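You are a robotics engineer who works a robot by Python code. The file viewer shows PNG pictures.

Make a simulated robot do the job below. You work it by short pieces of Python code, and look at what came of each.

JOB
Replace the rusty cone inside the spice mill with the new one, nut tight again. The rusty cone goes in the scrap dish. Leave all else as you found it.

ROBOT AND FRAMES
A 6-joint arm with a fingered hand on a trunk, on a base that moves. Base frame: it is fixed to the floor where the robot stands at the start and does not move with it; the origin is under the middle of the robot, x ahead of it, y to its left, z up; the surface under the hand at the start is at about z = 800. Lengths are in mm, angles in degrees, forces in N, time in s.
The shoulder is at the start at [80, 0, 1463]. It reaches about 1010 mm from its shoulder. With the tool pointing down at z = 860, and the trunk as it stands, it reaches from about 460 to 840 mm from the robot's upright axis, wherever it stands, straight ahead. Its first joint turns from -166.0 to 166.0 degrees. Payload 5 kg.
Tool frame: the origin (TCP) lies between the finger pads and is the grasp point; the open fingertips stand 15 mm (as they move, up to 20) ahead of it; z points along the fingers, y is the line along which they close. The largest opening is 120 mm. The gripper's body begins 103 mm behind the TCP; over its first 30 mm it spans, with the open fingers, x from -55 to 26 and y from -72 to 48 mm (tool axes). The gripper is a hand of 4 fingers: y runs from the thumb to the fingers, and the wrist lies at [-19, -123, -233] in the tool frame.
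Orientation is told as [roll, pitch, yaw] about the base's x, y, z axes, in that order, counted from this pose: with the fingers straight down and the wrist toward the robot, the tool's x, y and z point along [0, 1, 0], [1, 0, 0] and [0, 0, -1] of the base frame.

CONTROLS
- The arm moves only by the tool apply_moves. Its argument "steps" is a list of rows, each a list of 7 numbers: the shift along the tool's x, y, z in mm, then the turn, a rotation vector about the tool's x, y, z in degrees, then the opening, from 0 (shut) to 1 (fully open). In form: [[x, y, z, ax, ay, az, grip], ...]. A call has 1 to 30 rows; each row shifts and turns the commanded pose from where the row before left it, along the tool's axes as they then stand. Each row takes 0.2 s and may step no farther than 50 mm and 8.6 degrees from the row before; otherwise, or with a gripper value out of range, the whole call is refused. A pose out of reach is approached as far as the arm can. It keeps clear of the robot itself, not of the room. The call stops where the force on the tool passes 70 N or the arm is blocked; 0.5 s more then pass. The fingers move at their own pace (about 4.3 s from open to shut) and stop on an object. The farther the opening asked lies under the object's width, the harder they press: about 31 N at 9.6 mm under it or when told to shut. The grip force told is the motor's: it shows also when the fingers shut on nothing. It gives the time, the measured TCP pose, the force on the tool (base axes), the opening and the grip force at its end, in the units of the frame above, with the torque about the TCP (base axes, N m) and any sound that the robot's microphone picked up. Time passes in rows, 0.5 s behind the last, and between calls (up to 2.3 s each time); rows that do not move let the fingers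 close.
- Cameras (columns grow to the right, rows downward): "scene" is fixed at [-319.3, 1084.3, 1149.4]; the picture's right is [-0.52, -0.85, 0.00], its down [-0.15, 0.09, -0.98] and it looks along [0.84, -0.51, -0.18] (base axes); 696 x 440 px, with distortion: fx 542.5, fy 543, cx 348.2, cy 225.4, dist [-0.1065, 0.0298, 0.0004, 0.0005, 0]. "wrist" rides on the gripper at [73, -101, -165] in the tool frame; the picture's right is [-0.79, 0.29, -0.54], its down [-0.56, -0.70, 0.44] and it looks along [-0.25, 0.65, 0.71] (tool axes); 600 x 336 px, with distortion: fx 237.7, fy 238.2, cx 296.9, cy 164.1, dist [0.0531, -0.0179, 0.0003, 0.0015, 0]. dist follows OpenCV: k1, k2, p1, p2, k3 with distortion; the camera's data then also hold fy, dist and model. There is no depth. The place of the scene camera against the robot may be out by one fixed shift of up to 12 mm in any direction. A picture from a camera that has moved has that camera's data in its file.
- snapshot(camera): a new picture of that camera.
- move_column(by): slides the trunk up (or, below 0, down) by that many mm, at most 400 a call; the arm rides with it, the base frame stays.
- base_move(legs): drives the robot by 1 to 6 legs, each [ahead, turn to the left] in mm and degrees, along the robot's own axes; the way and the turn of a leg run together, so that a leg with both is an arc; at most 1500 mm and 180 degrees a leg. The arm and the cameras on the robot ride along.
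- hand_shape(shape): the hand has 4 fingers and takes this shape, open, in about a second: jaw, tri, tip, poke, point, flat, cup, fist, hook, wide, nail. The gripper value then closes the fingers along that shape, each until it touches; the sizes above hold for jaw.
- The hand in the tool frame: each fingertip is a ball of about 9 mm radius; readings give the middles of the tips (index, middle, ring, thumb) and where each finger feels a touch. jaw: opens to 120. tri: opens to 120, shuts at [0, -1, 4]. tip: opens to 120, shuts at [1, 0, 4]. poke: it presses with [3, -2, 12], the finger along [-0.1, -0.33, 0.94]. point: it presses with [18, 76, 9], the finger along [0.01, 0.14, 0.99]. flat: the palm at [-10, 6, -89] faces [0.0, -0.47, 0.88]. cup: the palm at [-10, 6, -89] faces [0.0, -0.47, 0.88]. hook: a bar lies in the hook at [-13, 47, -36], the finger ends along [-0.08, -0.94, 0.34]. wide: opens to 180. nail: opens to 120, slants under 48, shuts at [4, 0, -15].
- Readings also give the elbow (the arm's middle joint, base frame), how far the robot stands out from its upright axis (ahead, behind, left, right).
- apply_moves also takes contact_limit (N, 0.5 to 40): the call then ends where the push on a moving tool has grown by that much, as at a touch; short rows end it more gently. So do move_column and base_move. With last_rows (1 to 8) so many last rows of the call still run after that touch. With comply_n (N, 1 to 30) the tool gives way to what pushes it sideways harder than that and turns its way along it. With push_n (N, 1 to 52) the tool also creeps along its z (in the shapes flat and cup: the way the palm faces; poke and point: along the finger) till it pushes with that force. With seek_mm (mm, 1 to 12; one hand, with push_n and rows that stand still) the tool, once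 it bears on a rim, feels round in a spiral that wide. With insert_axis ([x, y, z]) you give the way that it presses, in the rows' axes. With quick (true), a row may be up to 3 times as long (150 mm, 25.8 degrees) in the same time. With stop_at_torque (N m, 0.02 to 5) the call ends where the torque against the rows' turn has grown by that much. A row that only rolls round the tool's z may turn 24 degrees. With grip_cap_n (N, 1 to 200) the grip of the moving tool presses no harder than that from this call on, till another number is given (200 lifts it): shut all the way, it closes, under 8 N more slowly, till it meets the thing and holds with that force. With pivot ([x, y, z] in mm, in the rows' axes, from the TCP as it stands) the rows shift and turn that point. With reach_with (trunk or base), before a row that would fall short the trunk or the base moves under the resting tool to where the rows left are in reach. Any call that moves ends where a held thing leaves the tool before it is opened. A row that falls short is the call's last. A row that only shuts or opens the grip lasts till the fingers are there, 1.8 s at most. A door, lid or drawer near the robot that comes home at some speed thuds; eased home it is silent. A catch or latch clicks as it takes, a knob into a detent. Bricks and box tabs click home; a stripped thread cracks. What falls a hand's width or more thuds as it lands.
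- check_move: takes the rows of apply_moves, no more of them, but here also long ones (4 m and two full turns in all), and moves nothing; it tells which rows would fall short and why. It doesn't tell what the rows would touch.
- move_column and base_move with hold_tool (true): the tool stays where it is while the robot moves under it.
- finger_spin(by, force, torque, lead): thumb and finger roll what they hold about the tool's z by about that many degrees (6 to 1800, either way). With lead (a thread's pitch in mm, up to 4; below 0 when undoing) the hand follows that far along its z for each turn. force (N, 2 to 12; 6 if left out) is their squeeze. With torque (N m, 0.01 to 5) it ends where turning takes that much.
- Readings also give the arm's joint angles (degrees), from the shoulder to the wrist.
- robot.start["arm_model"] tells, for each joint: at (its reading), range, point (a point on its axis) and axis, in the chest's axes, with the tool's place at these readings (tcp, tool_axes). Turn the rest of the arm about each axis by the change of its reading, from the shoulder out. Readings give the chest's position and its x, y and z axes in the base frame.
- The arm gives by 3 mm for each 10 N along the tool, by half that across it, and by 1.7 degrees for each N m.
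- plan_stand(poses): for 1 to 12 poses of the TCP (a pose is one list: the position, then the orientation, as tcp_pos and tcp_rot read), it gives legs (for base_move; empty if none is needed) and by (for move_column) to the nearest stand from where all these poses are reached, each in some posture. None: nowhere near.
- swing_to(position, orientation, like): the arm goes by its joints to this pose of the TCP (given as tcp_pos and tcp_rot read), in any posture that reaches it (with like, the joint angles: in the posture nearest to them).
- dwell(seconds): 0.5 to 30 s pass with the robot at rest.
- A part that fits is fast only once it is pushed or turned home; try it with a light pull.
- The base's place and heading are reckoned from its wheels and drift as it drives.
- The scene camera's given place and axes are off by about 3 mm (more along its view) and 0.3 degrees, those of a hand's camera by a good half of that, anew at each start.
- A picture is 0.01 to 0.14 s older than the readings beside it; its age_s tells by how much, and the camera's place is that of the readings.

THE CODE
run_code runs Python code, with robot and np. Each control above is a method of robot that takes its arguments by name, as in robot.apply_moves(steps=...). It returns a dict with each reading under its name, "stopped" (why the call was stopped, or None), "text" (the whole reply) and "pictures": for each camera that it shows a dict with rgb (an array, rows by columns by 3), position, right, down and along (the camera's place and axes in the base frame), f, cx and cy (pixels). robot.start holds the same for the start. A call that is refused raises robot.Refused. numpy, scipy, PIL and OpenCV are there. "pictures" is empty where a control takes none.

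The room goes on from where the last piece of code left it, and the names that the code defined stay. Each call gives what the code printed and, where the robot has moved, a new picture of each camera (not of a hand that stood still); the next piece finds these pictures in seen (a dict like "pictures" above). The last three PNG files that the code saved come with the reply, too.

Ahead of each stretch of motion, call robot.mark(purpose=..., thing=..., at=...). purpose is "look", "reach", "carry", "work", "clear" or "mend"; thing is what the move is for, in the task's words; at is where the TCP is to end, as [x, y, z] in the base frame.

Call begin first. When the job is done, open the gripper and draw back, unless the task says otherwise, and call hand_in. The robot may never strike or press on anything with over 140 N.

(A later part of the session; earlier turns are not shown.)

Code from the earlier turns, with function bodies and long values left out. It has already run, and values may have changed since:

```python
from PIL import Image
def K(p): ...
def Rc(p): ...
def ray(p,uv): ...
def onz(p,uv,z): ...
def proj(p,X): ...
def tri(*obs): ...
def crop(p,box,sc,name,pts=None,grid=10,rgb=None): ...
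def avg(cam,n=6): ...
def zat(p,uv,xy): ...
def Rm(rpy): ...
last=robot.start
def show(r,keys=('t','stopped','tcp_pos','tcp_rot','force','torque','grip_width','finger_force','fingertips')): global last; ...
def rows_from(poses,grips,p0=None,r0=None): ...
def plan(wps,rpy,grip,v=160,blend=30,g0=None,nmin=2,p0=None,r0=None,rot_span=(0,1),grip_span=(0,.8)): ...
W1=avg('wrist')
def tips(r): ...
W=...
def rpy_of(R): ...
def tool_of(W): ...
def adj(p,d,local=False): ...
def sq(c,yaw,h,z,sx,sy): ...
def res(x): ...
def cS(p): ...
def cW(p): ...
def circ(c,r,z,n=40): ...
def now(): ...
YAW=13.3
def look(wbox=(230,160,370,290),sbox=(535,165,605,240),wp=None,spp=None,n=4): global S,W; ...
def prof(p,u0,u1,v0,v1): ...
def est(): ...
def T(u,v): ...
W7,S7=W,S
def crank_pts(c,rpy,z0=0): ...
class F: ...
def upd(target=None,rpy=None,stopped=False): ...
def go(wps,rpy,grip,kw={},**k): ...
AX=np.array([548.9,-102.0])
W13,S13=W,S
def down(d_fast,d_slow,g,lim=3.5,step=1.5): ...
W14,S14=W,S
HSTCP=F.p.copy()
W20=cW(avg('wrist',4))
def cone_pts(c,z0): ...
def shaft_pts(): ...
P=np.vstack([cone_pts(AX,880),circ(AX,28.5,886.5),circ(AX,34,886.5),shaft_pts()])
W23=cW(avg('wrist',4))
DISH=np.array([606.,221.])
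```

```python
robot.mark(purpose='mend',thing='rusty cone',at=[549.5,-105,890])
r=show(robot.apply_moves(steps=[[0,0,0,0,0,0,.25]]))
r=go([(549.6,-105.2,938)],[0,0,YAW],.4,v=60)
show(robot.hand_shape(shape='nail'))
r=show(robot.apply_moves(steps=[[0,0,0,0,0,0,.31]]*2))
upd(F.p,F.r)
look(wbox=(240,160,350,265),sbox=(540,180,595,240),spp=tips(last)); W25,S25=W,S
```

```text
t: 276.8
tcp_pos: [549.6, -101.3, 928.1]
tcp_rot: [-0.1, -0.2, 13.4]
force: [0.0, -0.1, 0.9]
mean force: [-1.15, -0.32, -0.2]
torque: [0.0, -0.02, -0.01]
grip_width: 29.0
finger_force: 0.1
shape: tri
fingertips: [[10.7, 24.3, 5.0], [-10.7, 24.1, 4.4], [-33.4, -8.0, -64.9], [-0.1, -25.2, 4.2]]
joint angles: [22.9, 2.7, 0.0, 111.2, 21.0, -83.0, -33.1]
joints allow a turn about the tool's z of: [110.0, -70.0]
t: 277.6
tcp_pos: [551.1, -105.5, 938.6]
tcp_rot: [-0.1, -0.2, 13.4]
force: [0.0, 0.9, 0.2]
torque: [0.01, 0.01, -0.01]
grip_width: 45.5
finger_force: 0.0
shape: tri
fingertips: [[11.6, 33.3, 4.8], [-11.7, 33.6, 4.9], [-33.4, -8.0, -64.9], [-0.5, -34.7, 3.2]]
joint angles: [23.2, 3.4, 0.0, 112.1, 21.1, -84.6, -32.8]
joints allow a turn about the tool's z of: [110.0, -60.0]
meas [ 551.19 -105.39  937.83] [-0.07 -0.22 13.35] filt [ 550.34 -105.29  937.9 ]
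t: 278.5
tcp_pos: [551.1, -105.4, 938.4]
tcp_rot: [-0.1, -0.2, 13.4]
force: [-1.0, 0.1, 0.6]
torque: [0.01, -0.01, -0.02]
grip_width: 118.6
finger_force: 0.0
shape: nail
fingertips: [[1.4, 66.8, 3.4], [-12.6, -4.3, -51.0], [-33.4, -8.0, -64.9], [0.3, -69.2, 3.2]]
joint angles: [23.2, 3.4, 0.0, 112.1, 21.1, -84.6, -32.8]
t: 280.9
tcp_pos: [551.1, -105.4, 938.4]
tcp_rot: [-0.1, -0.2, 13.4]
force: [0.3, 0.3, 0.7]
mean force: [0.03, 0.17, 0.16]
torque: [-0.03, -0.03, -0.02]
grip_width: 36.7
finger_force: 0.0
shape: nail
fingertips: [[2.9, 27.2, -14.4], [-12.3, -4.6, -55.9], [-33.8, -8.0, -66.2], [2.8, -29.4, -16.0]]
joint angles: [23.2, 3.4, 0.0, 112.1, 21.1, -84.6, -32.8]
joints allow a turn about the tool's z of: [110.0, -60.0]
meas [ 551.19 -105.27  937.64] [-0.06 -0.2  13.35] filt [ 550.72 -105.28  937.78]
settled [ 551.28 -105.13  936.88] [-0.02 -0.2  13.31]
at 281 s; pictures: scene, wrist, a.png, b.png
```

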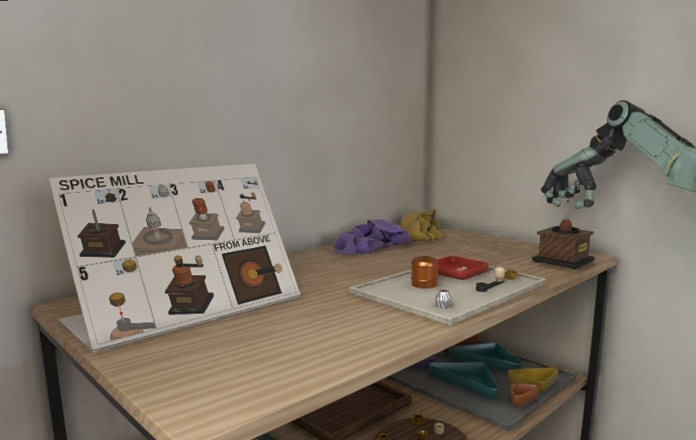

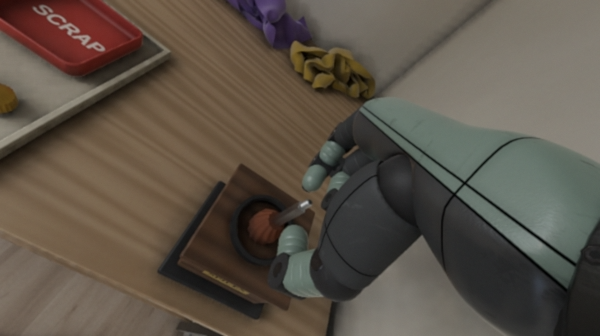

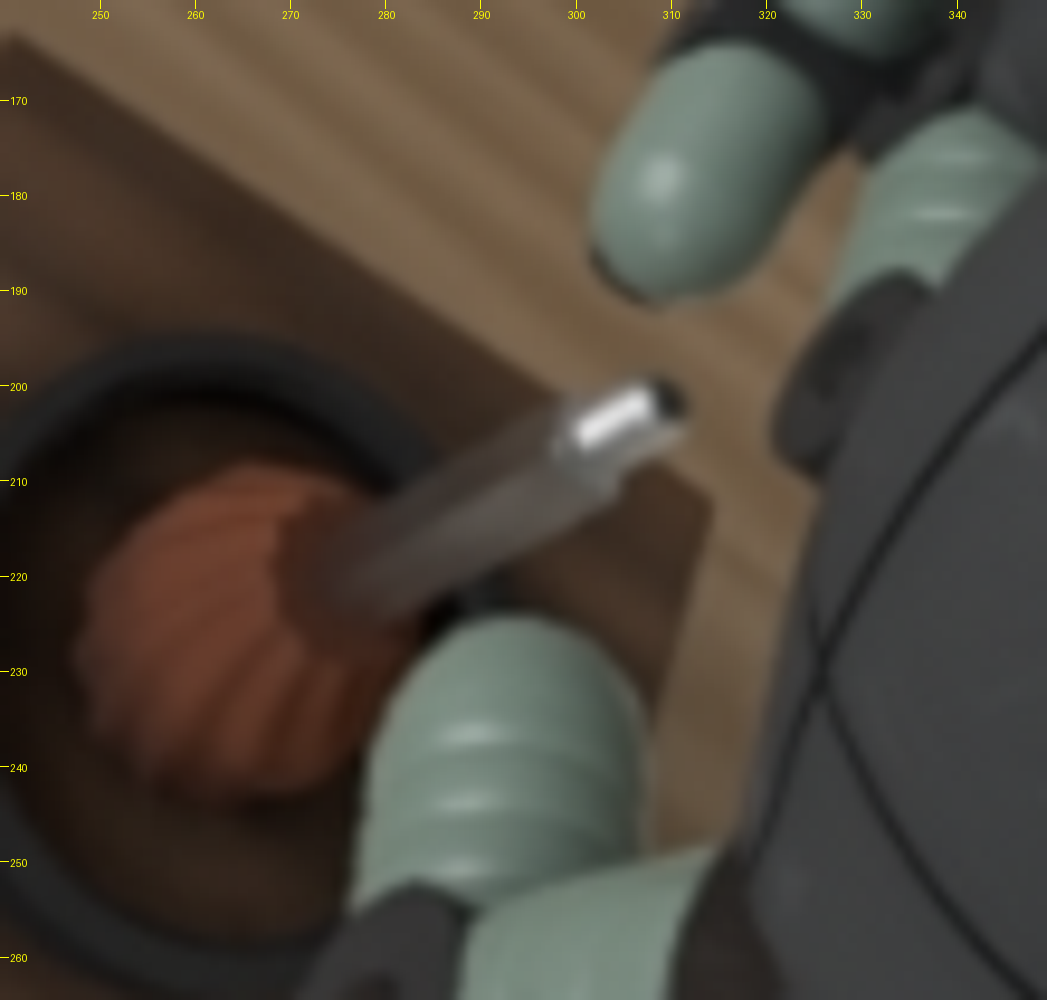

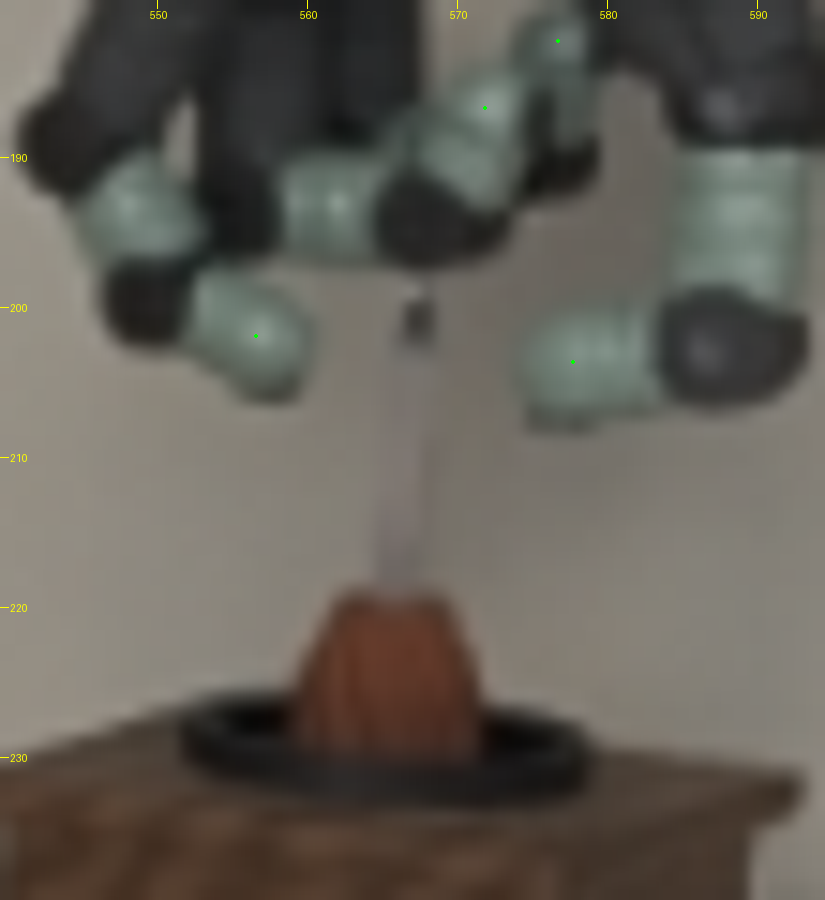

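```python
AX=np.array([548.7,-102.2])
r=go([(549.9,-105.0,892)],[0,0,YAW],.31,v=60,kw=dict(contact_limit=4))
if not r['stopped']:
    r=down(3,12,.31,lim=3)
look(wbox=(240,160,350,265),sbox=(540,190,595,245),spp=tips(last)); W26,S26=W,S
```

```text
t: 283.2
tcp_pos: [547.6, -105.6, 891.9]
tcp_rot: [0.0, -0.1, 13.4]
force: [0.7, 0.0, 0.1]
torque: [0.01, -0.01, 0.01]
grip_width: 36.8
finger_force: 0.0
shape: nail
fingertips: [[3.9, 27.9, -14.1], [-12.8, -4.1, -55.0], [-33.2, -8.1, -64.8], [3.7, -29.0, -16.8]]
joint angles: [23.4, 1.5, 0.0, 106.4, 21.6, -77.6, -35.7]
joints allow a turn about the tool's z of: [120.0, -80.0]
meas [ 548.19 -105.17  891.47] [ 0.04 -0.12 13.37] filt [ 549.14 -105.08  891.76]
t: 285.4
tcp_pos: [548.7, -105.2, 882.2]
tcp_rot: [-0.1, -0.2, 13.4]
force: [0.1, -0.1, 0.8]
torque: [0.01, -0.03, 0.03]
grip_width: 37.7
finger_force: 0.1
shape: nail
fingertips: [[3.3, 27.3, -15.2], [-12.8, -4.1, -55.0], [-33.2, -8.1, -64.8], [3.7, -29.0, -16.8]]
touch: [[7.2, 31.7, -6.4], -, -, -]
joint angles: [23.4, 1.3, 0.0, 105.0, 21.8, -76.1, -36.3]
joints allow a turn about the tool's z of: [130.0, -80.0]
stopped in row 8: the force on the tool changed by as much as was asked; the commanded pose now lies on the row's line, as far along as the tool got
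meas [ 548.57 -105.07  882.26] [-0.02 -0.18 13.42] filt [ 548.85 -105.07  882.24]
settled [ 548.44 -104.95  882.31] [ 0.06 -0.16 13.45]
at 285 s; pictures: scene, wrist, a.png, b.png
```

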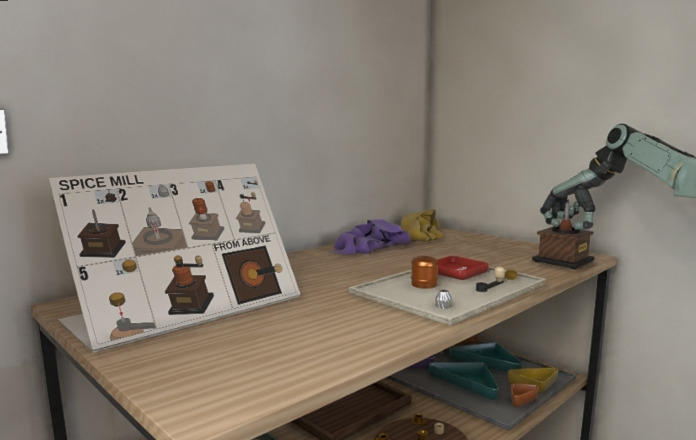

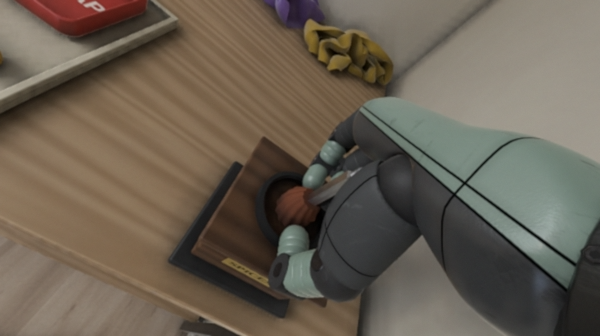

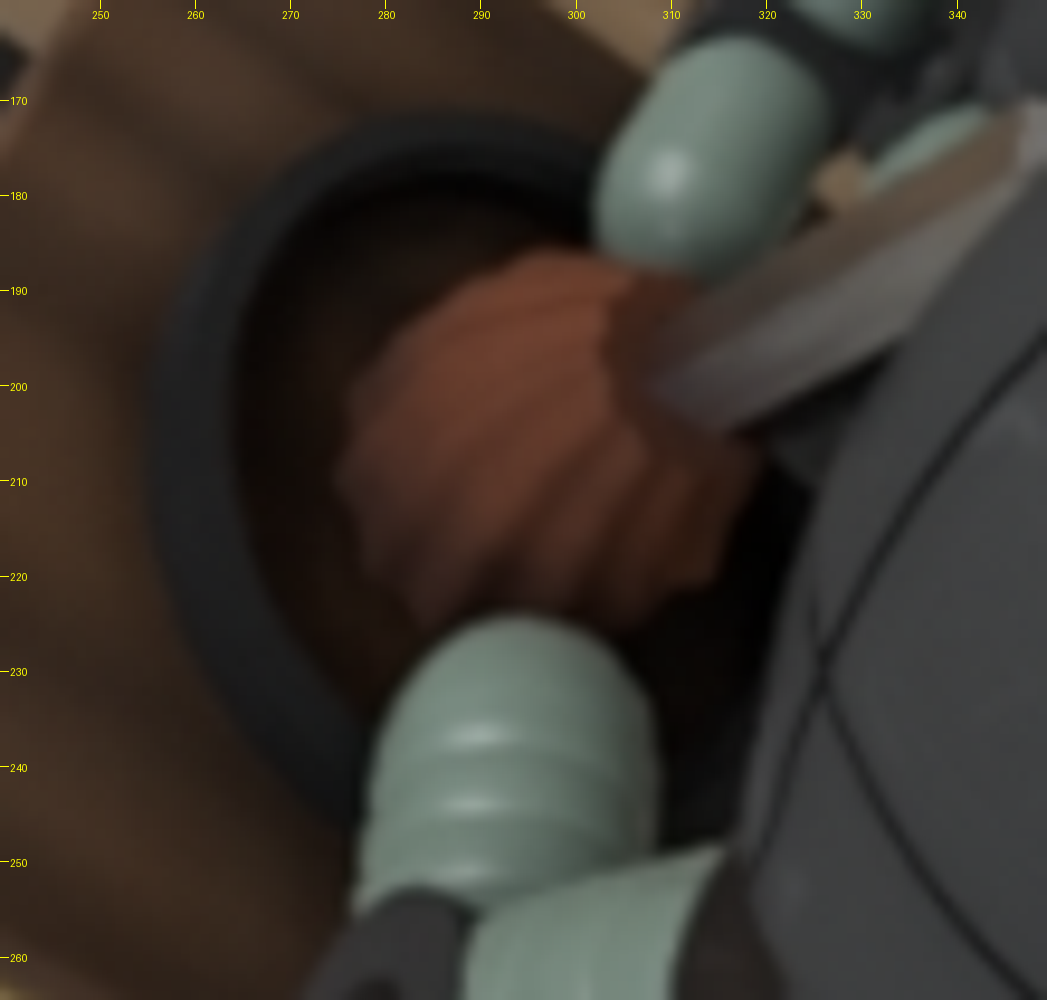

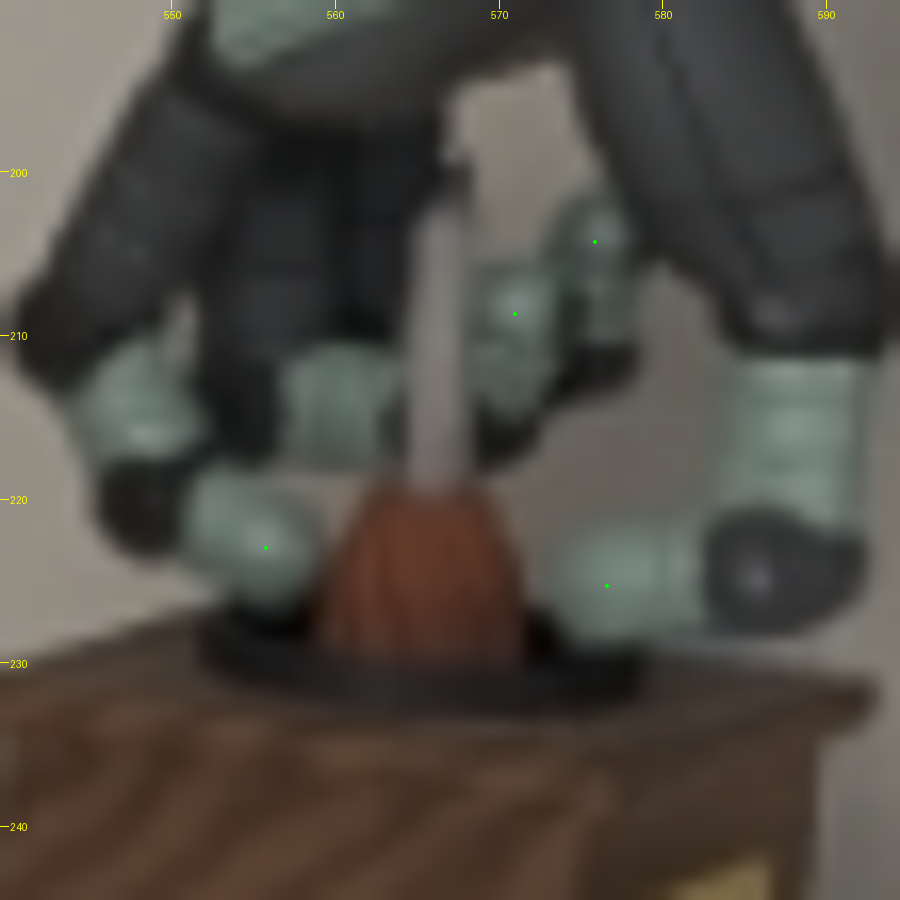

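```python
r=show(robot.apply_moves(steps=[[0,0.6,0,0,0,0,.26],[0,0,0,0,0,0,.26],[0,0,0,0,0,0,.26]]+[[0,0,.8,0,0,0,.26]]*6,contact_limit=4))
upd(F.p+[.6,.1,-3],F.r,True)
r=show(robot.apply_moves(steps=[[0,0,0,0,0,0,0]]*5,grip_cap_n=10))
upd(F.p,F.r); HOME_C=F.p.copy()
look(wbox=(240,160,350,265),sbox=(540,190,595,245),spp=tips(last)); W27,S27=W,S
```

```text
t: 288.1
tcp_pos: [549.6, -105.2, 881.8]
tcp_rot: [-0.1, -0.2, 13.4]
force: [0.2, 0.0, 2.0]
torque: [-0.01, 0.01, -0.02]
grip_width: 29.0
finger_force: 0.6
shape: nail
fingertips: [[4.9, 23.8, -15.1], [-11.9, -3.4, -58.3], [-33.5, -8.1, -67.0], [3.0, -24.7, -16.2]]
touch: [[4.3, 22.5, -11.8], -, -, [3.6, -22.8, -11.6]]
joint angles: [23.3, 1.4, 0.0, 104.8, 21.8, -75.9, -36.3]
joints allow a turn about the tool's z of: [130.0, -80.0]
stopped in row 9: the force on the tool changed by as much as was asked; the commanded pose now lies on the row's line, as far along as the tool got
meas [ 549.66 -105.29  881.05] [-0.02 -0.15 13.41] filt [ 549.56 -105.14  881.04]
t: 289.6
tcp_pos: [550.1, -105.1, 881.6]
tcp_rot: [0.0, -0.2, 13.4]
force: [-0.8, -3.4, 0.6]
mean force: [-0.33, -1.21, 0.85]
torque: [0.05, 0.0, 0.01]
grip_width: 26.5
finger_force: 10.5
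shape: nail
fingertips: [[4.3, 21.4, -14.6], [-10.9, -2.7, -70.2], [-33.3, -5.0, -77.7], [2.5, -22.8, -17.4]]
touch: [[4.3, 16.5, -15.2], -, -, [3.8, -15.6, -16.0]]
joint angles: [23.2, 1.4, 0.0, 104.7, 21.8, -75.9, -36.3]
joints allow a turn about the tool's z of: [130.0, -80.0]
meas [ 550.16 -105.12  880.82] [ 0.05 -0.15 13.41] filt [ 549.84 -105.13  880.92]
settled [ 550.21 -105.14  880.05] [ 0.1  -0.1  13.41]
at 290 s; pictures: scene, wrist, a.png, b.png
```

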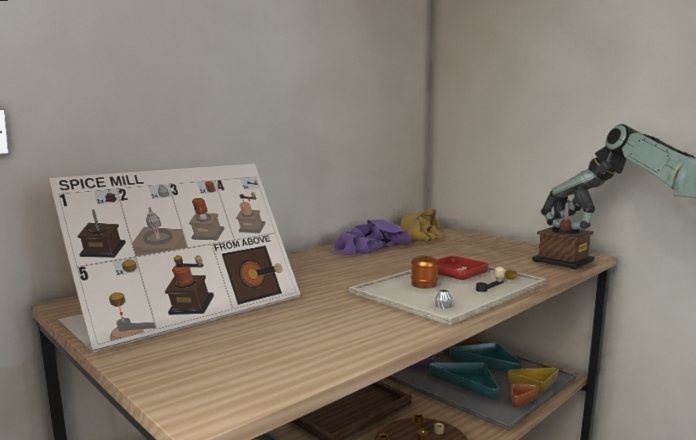

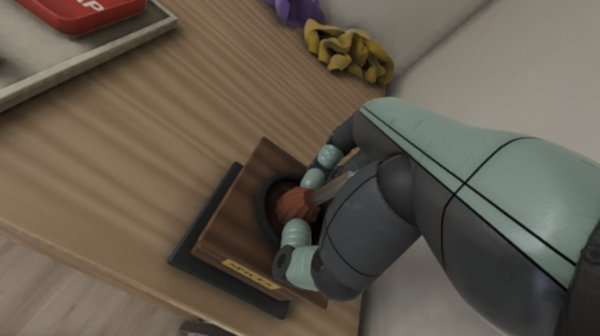

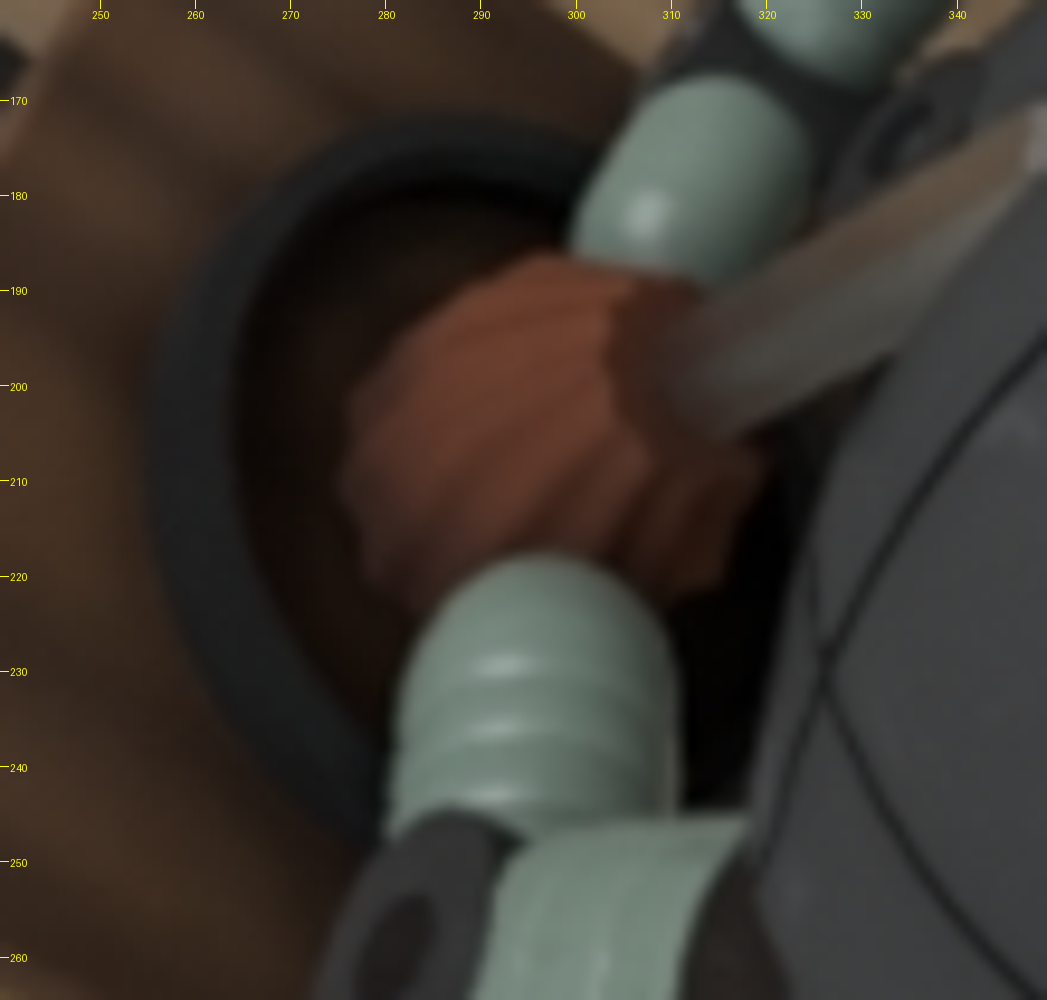

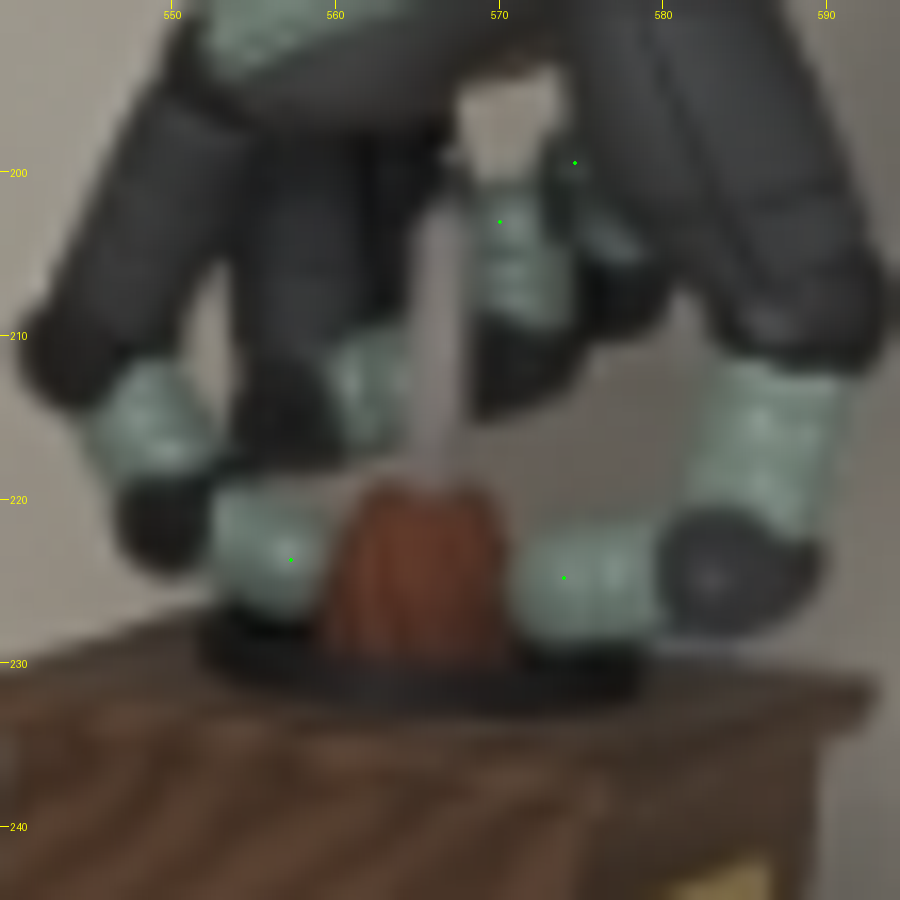

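```python
robot.mark(purpose='carry',thing='rusty cone',at=[606,221,820])
r=go([F.p+[0,-.2,93]],[0,0,YAW],0,v=55,kw=dict(contact_limit=8))
look(wbox=(240,160,350,265),sbox=(540,170,600,240),spp=tips(last)); W28,S28=W,S
```

```text
t: 294.0
tcp_pos: [548.6, -104.3, 973.9]
tcp_rot: [0.2, 0.2, 13.4]
force: [-0.3, -0.1, -1.6]
torque: [-0.03, -0.02, 0.04]
grip_width: 25.8
finger_force: 9.9
shape: nail
fingertips: [[4.3, 21.4, -14.6], [-10.9, -2.7, -70.2], [-33.3, -5.0, -77.7], [3.1, -22.8, -16.5]]
touch: [[5.2, 16.1, -14.1], -, -, [4.9, -16.1, -14.2]]
joint angles: [23.2, 5.4, 0.0, 116.3, 21.1, -90.7, -30.4]
joints allow a turn about the tool's z of: [100.0, -50.0]
meas [ 548.98 -104.76  973.32] [ 0.24  0.16 13.33] filt [ 549.45 -105.08  973.63]
settled [ 549.35 -105.22  972.74] [ 0.28  0.12 13.25]
at 294 s; pictures: scene, wrist, a.png, b.png
```

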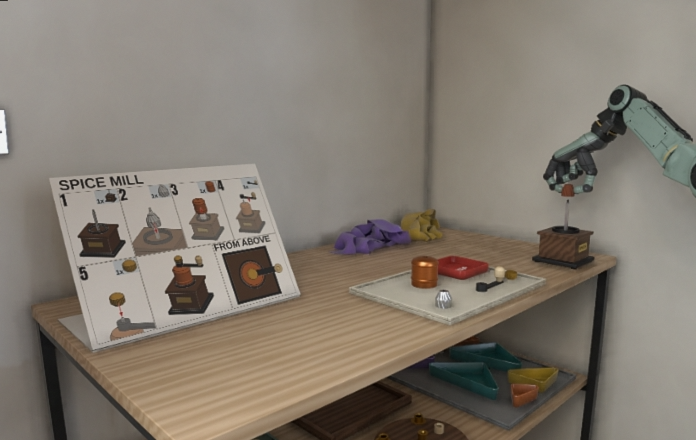

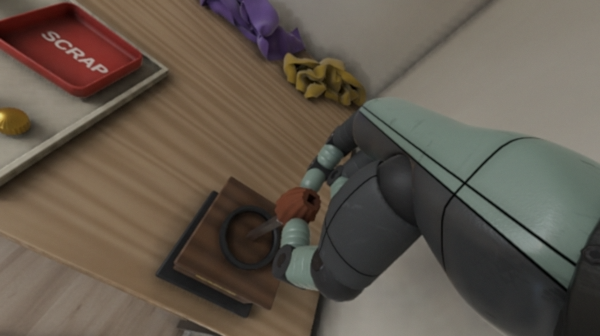

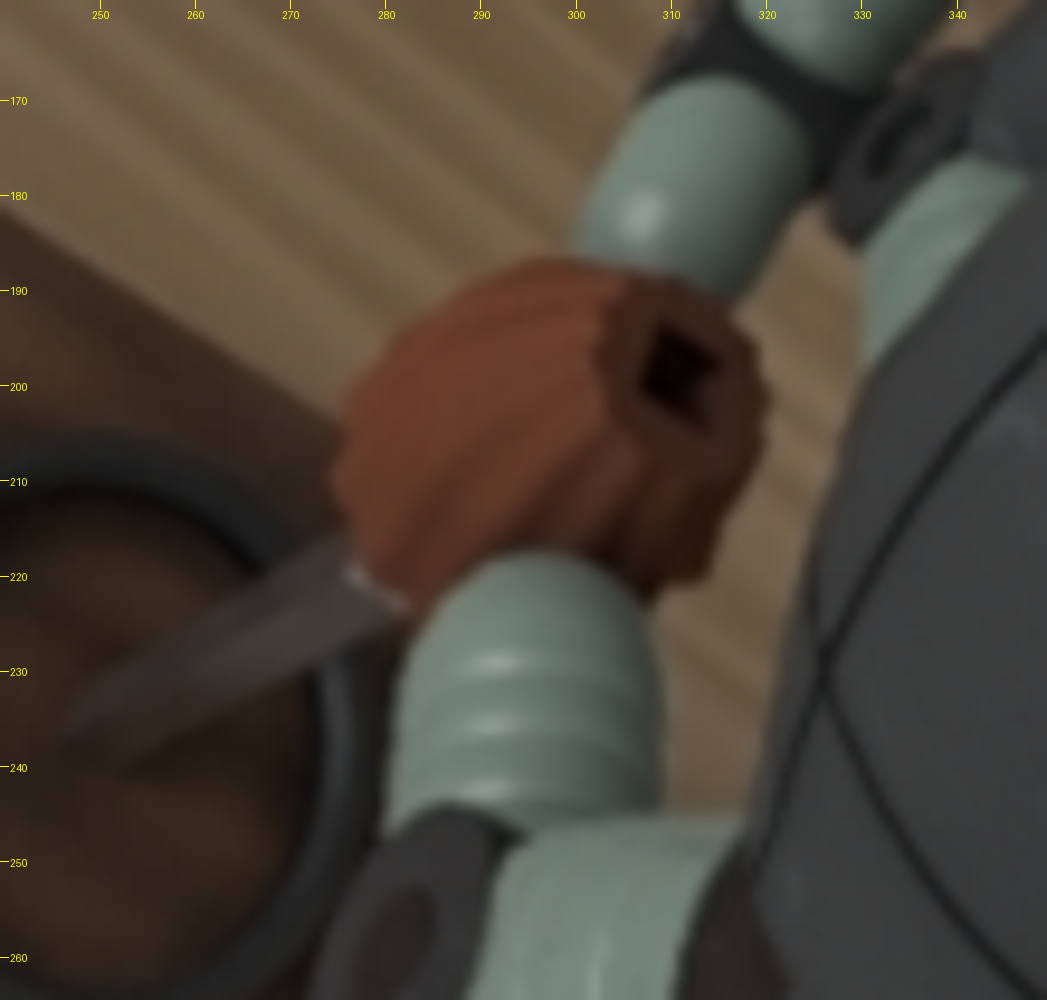

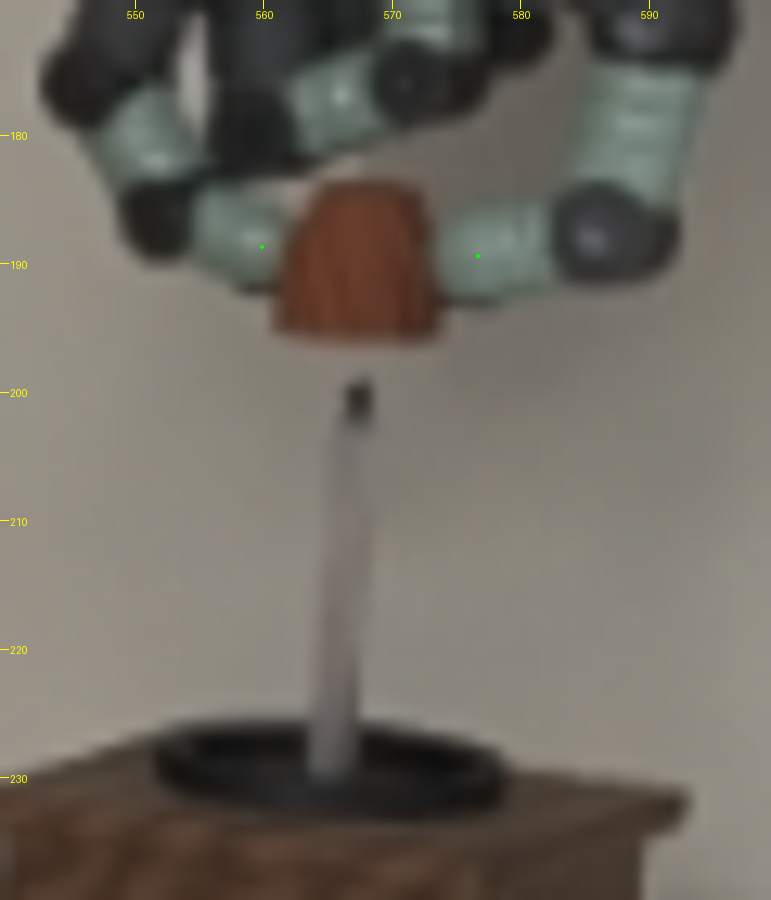

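```python
def rect(c,yaw,hx,hy,z,n=12):
    a=np.radians(yaw);R=np.array([[np.cos(a),-np.sin(a)],[np.sin(a),np.cos(a)]]);P=[]
    for t in np.linspace(-1,1,n): P+=[(hx,t*hy),(-hx,t*hy),(t*hx,hy),(t*hx,-hy)]
    return np.c_[np.array(P)@R.T+c,np.full(len(P),z)]
P=rect(DISH,12.5,54,54,827)
crop(W7,(225,50,365,180),7,'a.png',pts=proj(W7,P))
crop(cW(W1),(0,20,180,140),6,'b.png',pts=proj(cW(W1),P))
ims=[]
for Wx,b in((W13,(110,112,150,147)),(W14,(115,80,155,115)),(W20,(50,301,90,336))):
    crop(Wx,b,14,'t.png',grid=5); ims.append(np.array(Image.open('t.png')))
import os; os.remove('t.png')
Image.fromarray(np.hstack(ims)).save('c.png')
```

```text
at 294 s; pictures: a.png, b.png, c.png
```

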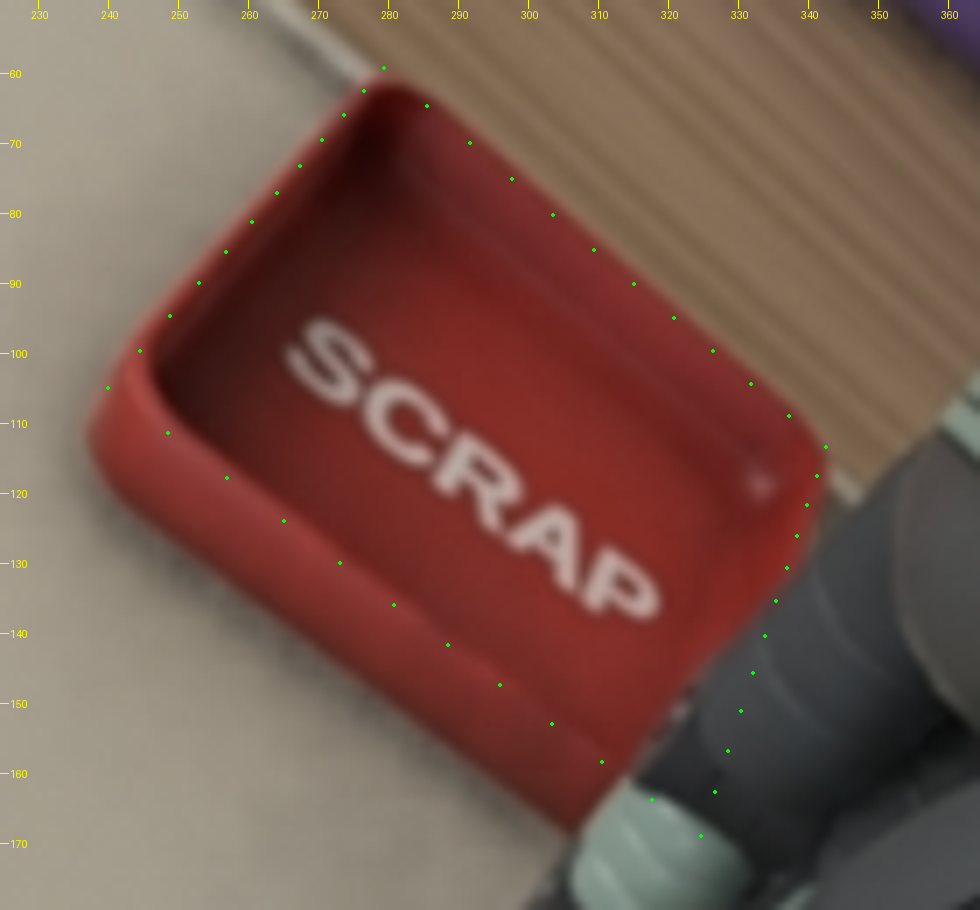

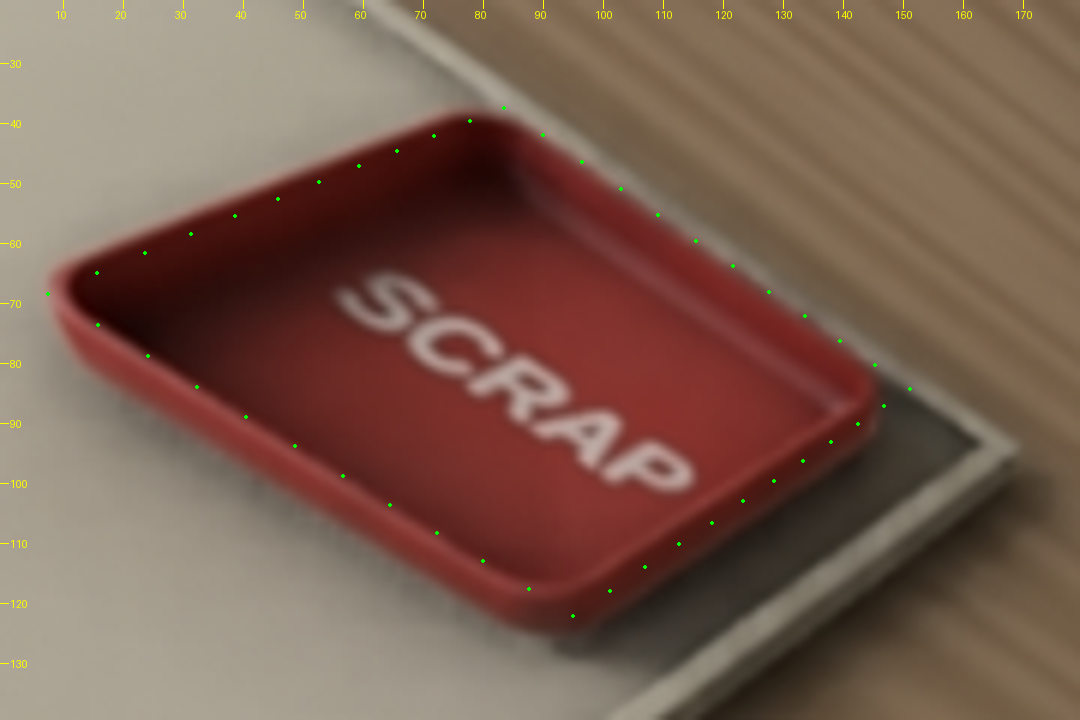

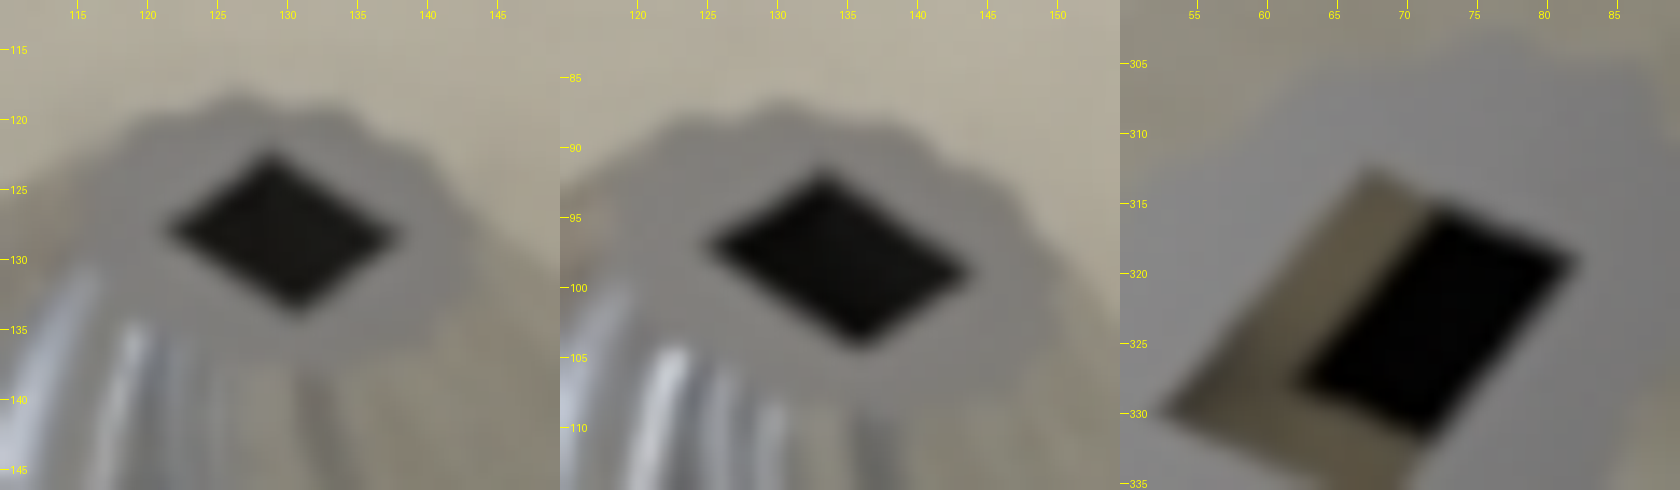

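```python
c13=[(128.8,121.8),(138.6,128.4),(130.7,134.4),(120.7,127.8)]
c14=[(133.2,91.2),(144.3,99),(135.8,104.8),(124.4,96.9)]
c20=[(67.3,312),(82.8,318.8),(68.2,337),(52,329.9)]
X=np.array([tri((W13,a),(W14,b),(W20,c))[0] for a,b,c in zip(c13,c14,c20)]); print(X,X.mean(0))
def sqyaw(P):
    P=np.array(P); d=P[:,:2]-P[:,:2].mean(0); z=(d[:,0]+1j*d[:,1]); return (np.degrees(np.angle(-np.sum((z/abs(z))**4)))/4, np.abs(z).mean()*2**.5)
for Wx,c in((W13,c13),(W14,c14),(W20,c20)):
    P=[onz(Wx,u,X.mean(0)[2]) for u in c]; print(np.mean(P,0),sqyaw(P))
CONE=X.mean(0)
DISH=np.array([606.,224.]); yd=43
tg=np.array([*DISH,0])+Rm([0,0,yd])@[-4,6,0]
print(robot.check_move(steps=plan([(549,-95,990),(*tg[:2],980),(*tg[:2],825)],[0,0,yd],0,p0=F.p,r0=F.r,v=200,blend=100,rot_span=(.2,.9)))['text'])
```

```text
[[438.11 415.18 838.92]
 [439.61 407.81 838.74]
 [432.25 406.22 838.94]
 [430.84 413.58 838.98]] [435.2  410.7  838.89]
[435.01 410.59 838.89] (np.float64(11.233320946418985), np.float64(7.622756283892016))
[435.4  410.78 838.89] (np.float64(11.530871714301595), np.float64(7.3411070496486674))
[435.21 410.73 838.89] (np.float64(11.54565488458842), np.float64(7.48386149301871))
every row is in reach
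fingertips at the last pose, as now bent (base frame): [[627.0, 243.0, 839.0], [620.0, 215.0, 894.0], [633.0, 198.0, 902.0], [595.0, 212.0, 840.0]]
at 294 s; pictures: scene, wrist
```

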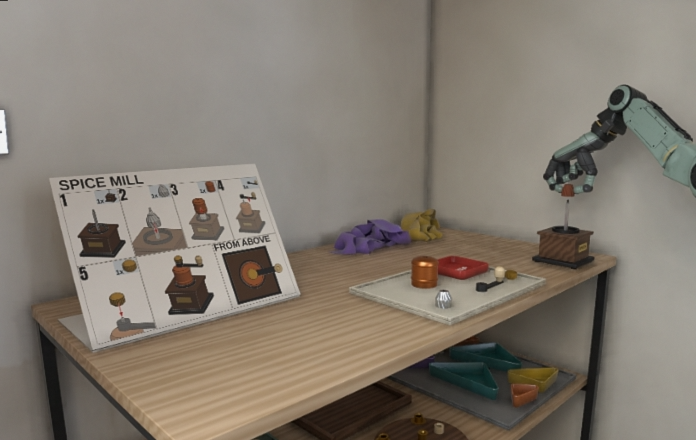

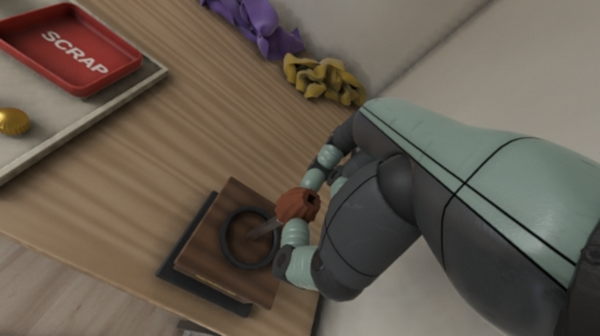

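```python
yd=50; tg=np.array([*DISH,0])+Rm([0,0,yd])@[-4,6,0]
r=go([(549,-95,990),(*tg[:2],980),(*tg[:2],828)],[0,0,yd],0,v=200,blend=100,rot_span=(.15,.9))
r=down(10,14,0)
look(wbox=(200,120,380,320),sbox=(415,225,505,295)); W29,S29=W,S
```

```text
t: 298.0
tcp_pos: [612.4, 224.7, 826.8]
tcp_rot: [0.2, 0.6, 49.8]
force: [-0.2, 0.1, -0.7]
torque: [0.02, -0.04, -0.02]
grip_width: 25.8
finger_force: 10.4
shape: nail
fingertips: [[4.3, 21.4, -14.6], [-10.9, -2.7, -70.2], [-33.3, -5.0, -77.7], [3.1, -22.8, -16.5]]
touch: [[5.2, 17.0, -15.4], -, -, [5.5, -16.2, -15.2]]
joint angles: [-14.3, 15.1, 0.0, 78.1, 22.7, -64.0, -40.1]
joints allow a turn about the tool's z of: [140.0, -70.0]
meas [611.87 226.05 826.54] [ 0.22  0.54 49.85] filt [612.46 226.04 827.34]
t: 300.2
tcp_pos: [611.5, 225.7, 811.9]
tcp_rot: [0.2, 0.6, 49.8]
force: [0.2, 0.7, 0.9]
torque: [0.01, 0.0, 0.0]
grip_width: 26.0
finger_force: 9.9
shape: nail
fingertips: [[4.3, 21.4, -14.6], [-10.9, -2.7, -70.2], [-33.3, -5.0, -77.7], [2.6, -22.4, -17.4]]
touch: [[5.2, 15.4, -15.4], -, -, [5.0, -15.7, -14.9]]
joint angles: [-14.3, 15.3, 0.0, 75.4, 23.2, -61.7, -41.2]
joints allow a turn about the tool's z of: [140.0, -60.0]
stopped in row 8: the force on the tool changed by as much as was asked; the commanded pose now lies on the row's line, as far along as the tool got
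meas [612.81 225.87 812.56] [ 0.2   0.45 49.76] filt [612.64 225.95 812.52]
settled [614.12 226.03 813.21] [ 0.19  0.31 49.72]
at 300 s; pictures: scene, wrist, a.png, b.png
```

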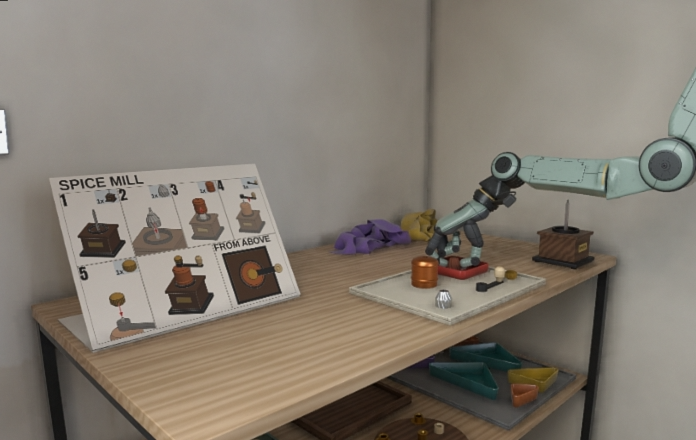

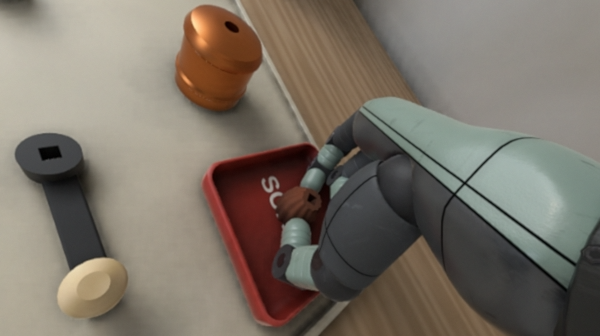

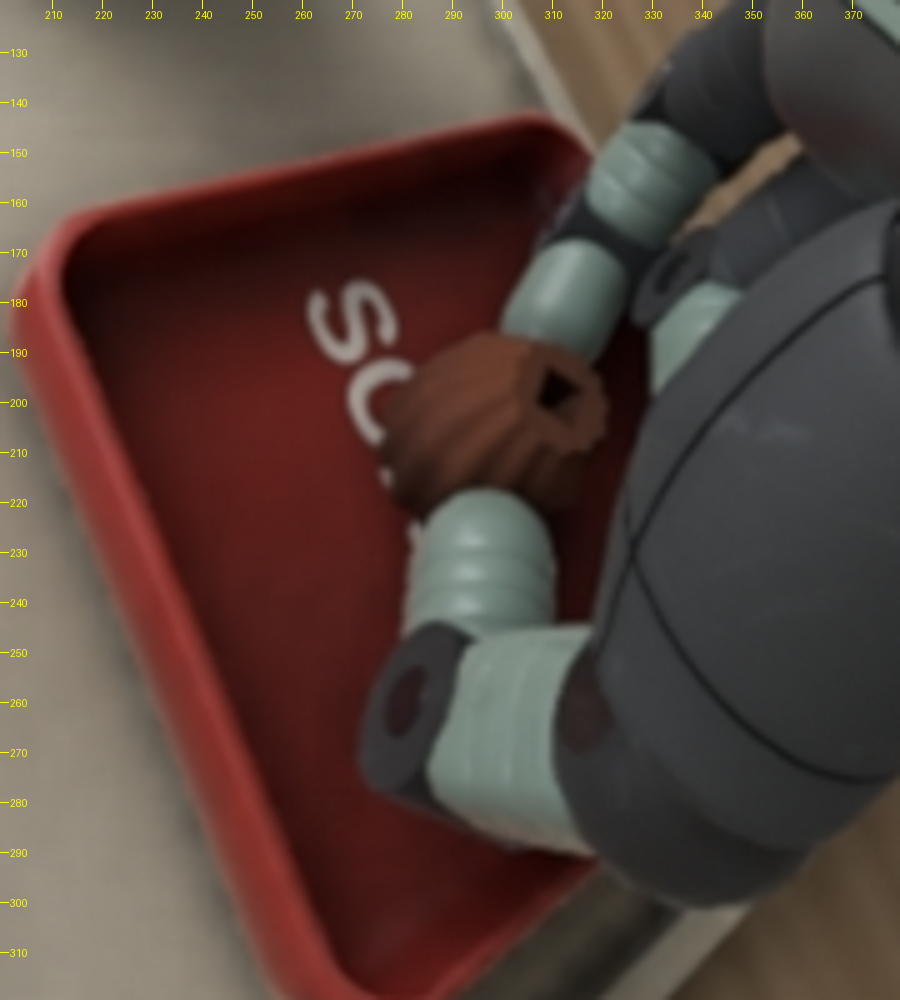

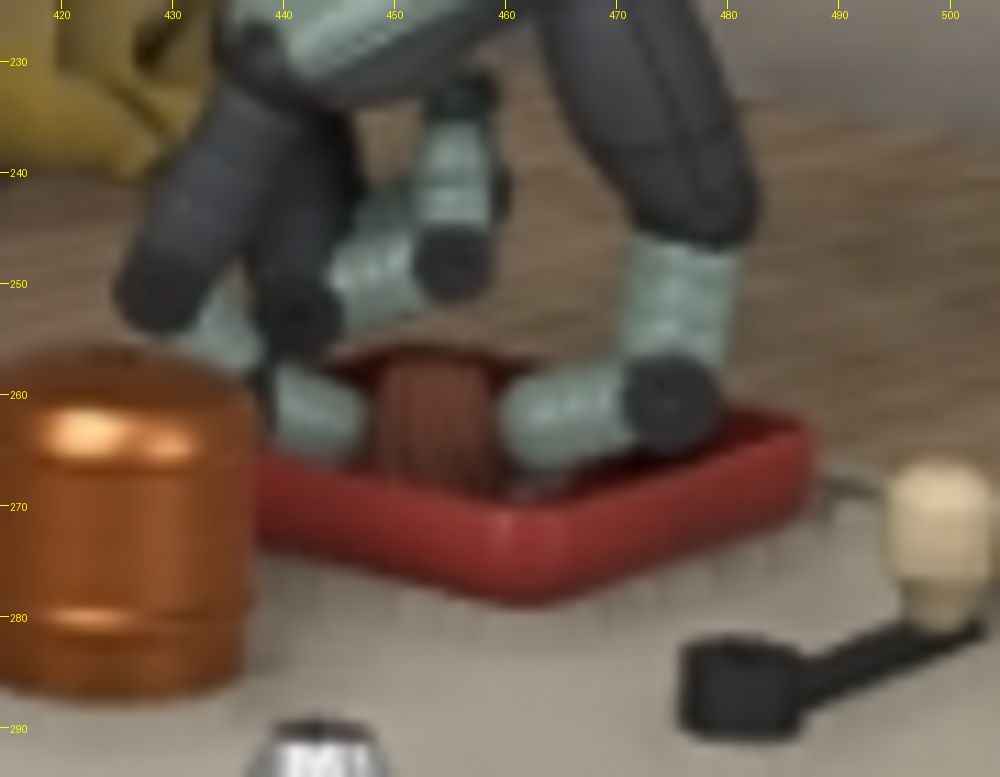

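```python
robot.mark(purpose='clear',thing='rusty cone',at=[*map(float,F.p)])
r=show(robot.apply_moves(steps=[[0,0,0,0,0,0,.33]]))
yc=11.5; G=np.array([*CONE[:2],807.])+Rm([0,0,yc])@[-3.8,.3,0]
robot.mark(purpose='reach',thing='new cone',at=[*map(float,G)])
r=go([(*F.p[:2],915),(*G[:2],915),(*G[:2],842)],[0,0,yc],.35,v=200,blend=45,g0=.33,grip_span=(.3,1),rot_span=(.15,.85))
look(wbox=(240,160,350,265),sbox=(405,255,485,320),wp=cone_pts(CONE,808.5),spp=tips(last)); W30,S30=W,S
```

```text
t: 301.7
tcp_pos: [611.4, 225.7, 811.8]
tcp_rot: [0.2, 0.5, 49.8]
force: [-0.8, -0.4, 0.3]
mean force: [-0.37, -0.22, 0.45]
torque: [0.01, 0.01, 0.01]
grip_width: 41.7
finger_force: 0.0
shape: nail
fingertips: [[3.1, 31.3, -15.2], [-10.8, -3.2, -56.7], [-33.2, -8.3, -65.5], [3.2, -29.5, -15.6]]
touch: [[-3.6, 56.9, -17.4], -, -, -]
joint angles: [-14.3, 15.3, 0.0, 75.4, 23.3, -61.7, -41.3]
joints allow a turn about the tool's z of: [140.0, -60.0]
t: 305.1
tcp_pos: [436.5, 407.9, 839.3]
tcp_rot: [-0.1, -0.3, 11.6]
force: [0.5, 0.4, 0.2]
torque: [-0.01, -0.01, 0.01]
grip_width: 41.8
finger_force: 0.1
shape: nail
fingertips: [[3.0, 29.1, -15.5], [-12.2, -3.8, -56.1], [-33.2, -8.3, -65.5], [2.9, -31.3, -15.4]]
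joint angles: [-56.8, 7.7, 0.0, 90.1, -26.9, -71.8, 47.6]
joints allow a turn about the tool's z of: [110.0, -170.0]
meas [436.1  408.05 839.8 ] [-0.07 -0.3  11.64] filt [436.18 407.5  840.74]
settled [435.7  408.2  840.29] [-0.04 -0.31 11.68]
at 305 s; pictures: scene, wrist, a.png, b.png
```

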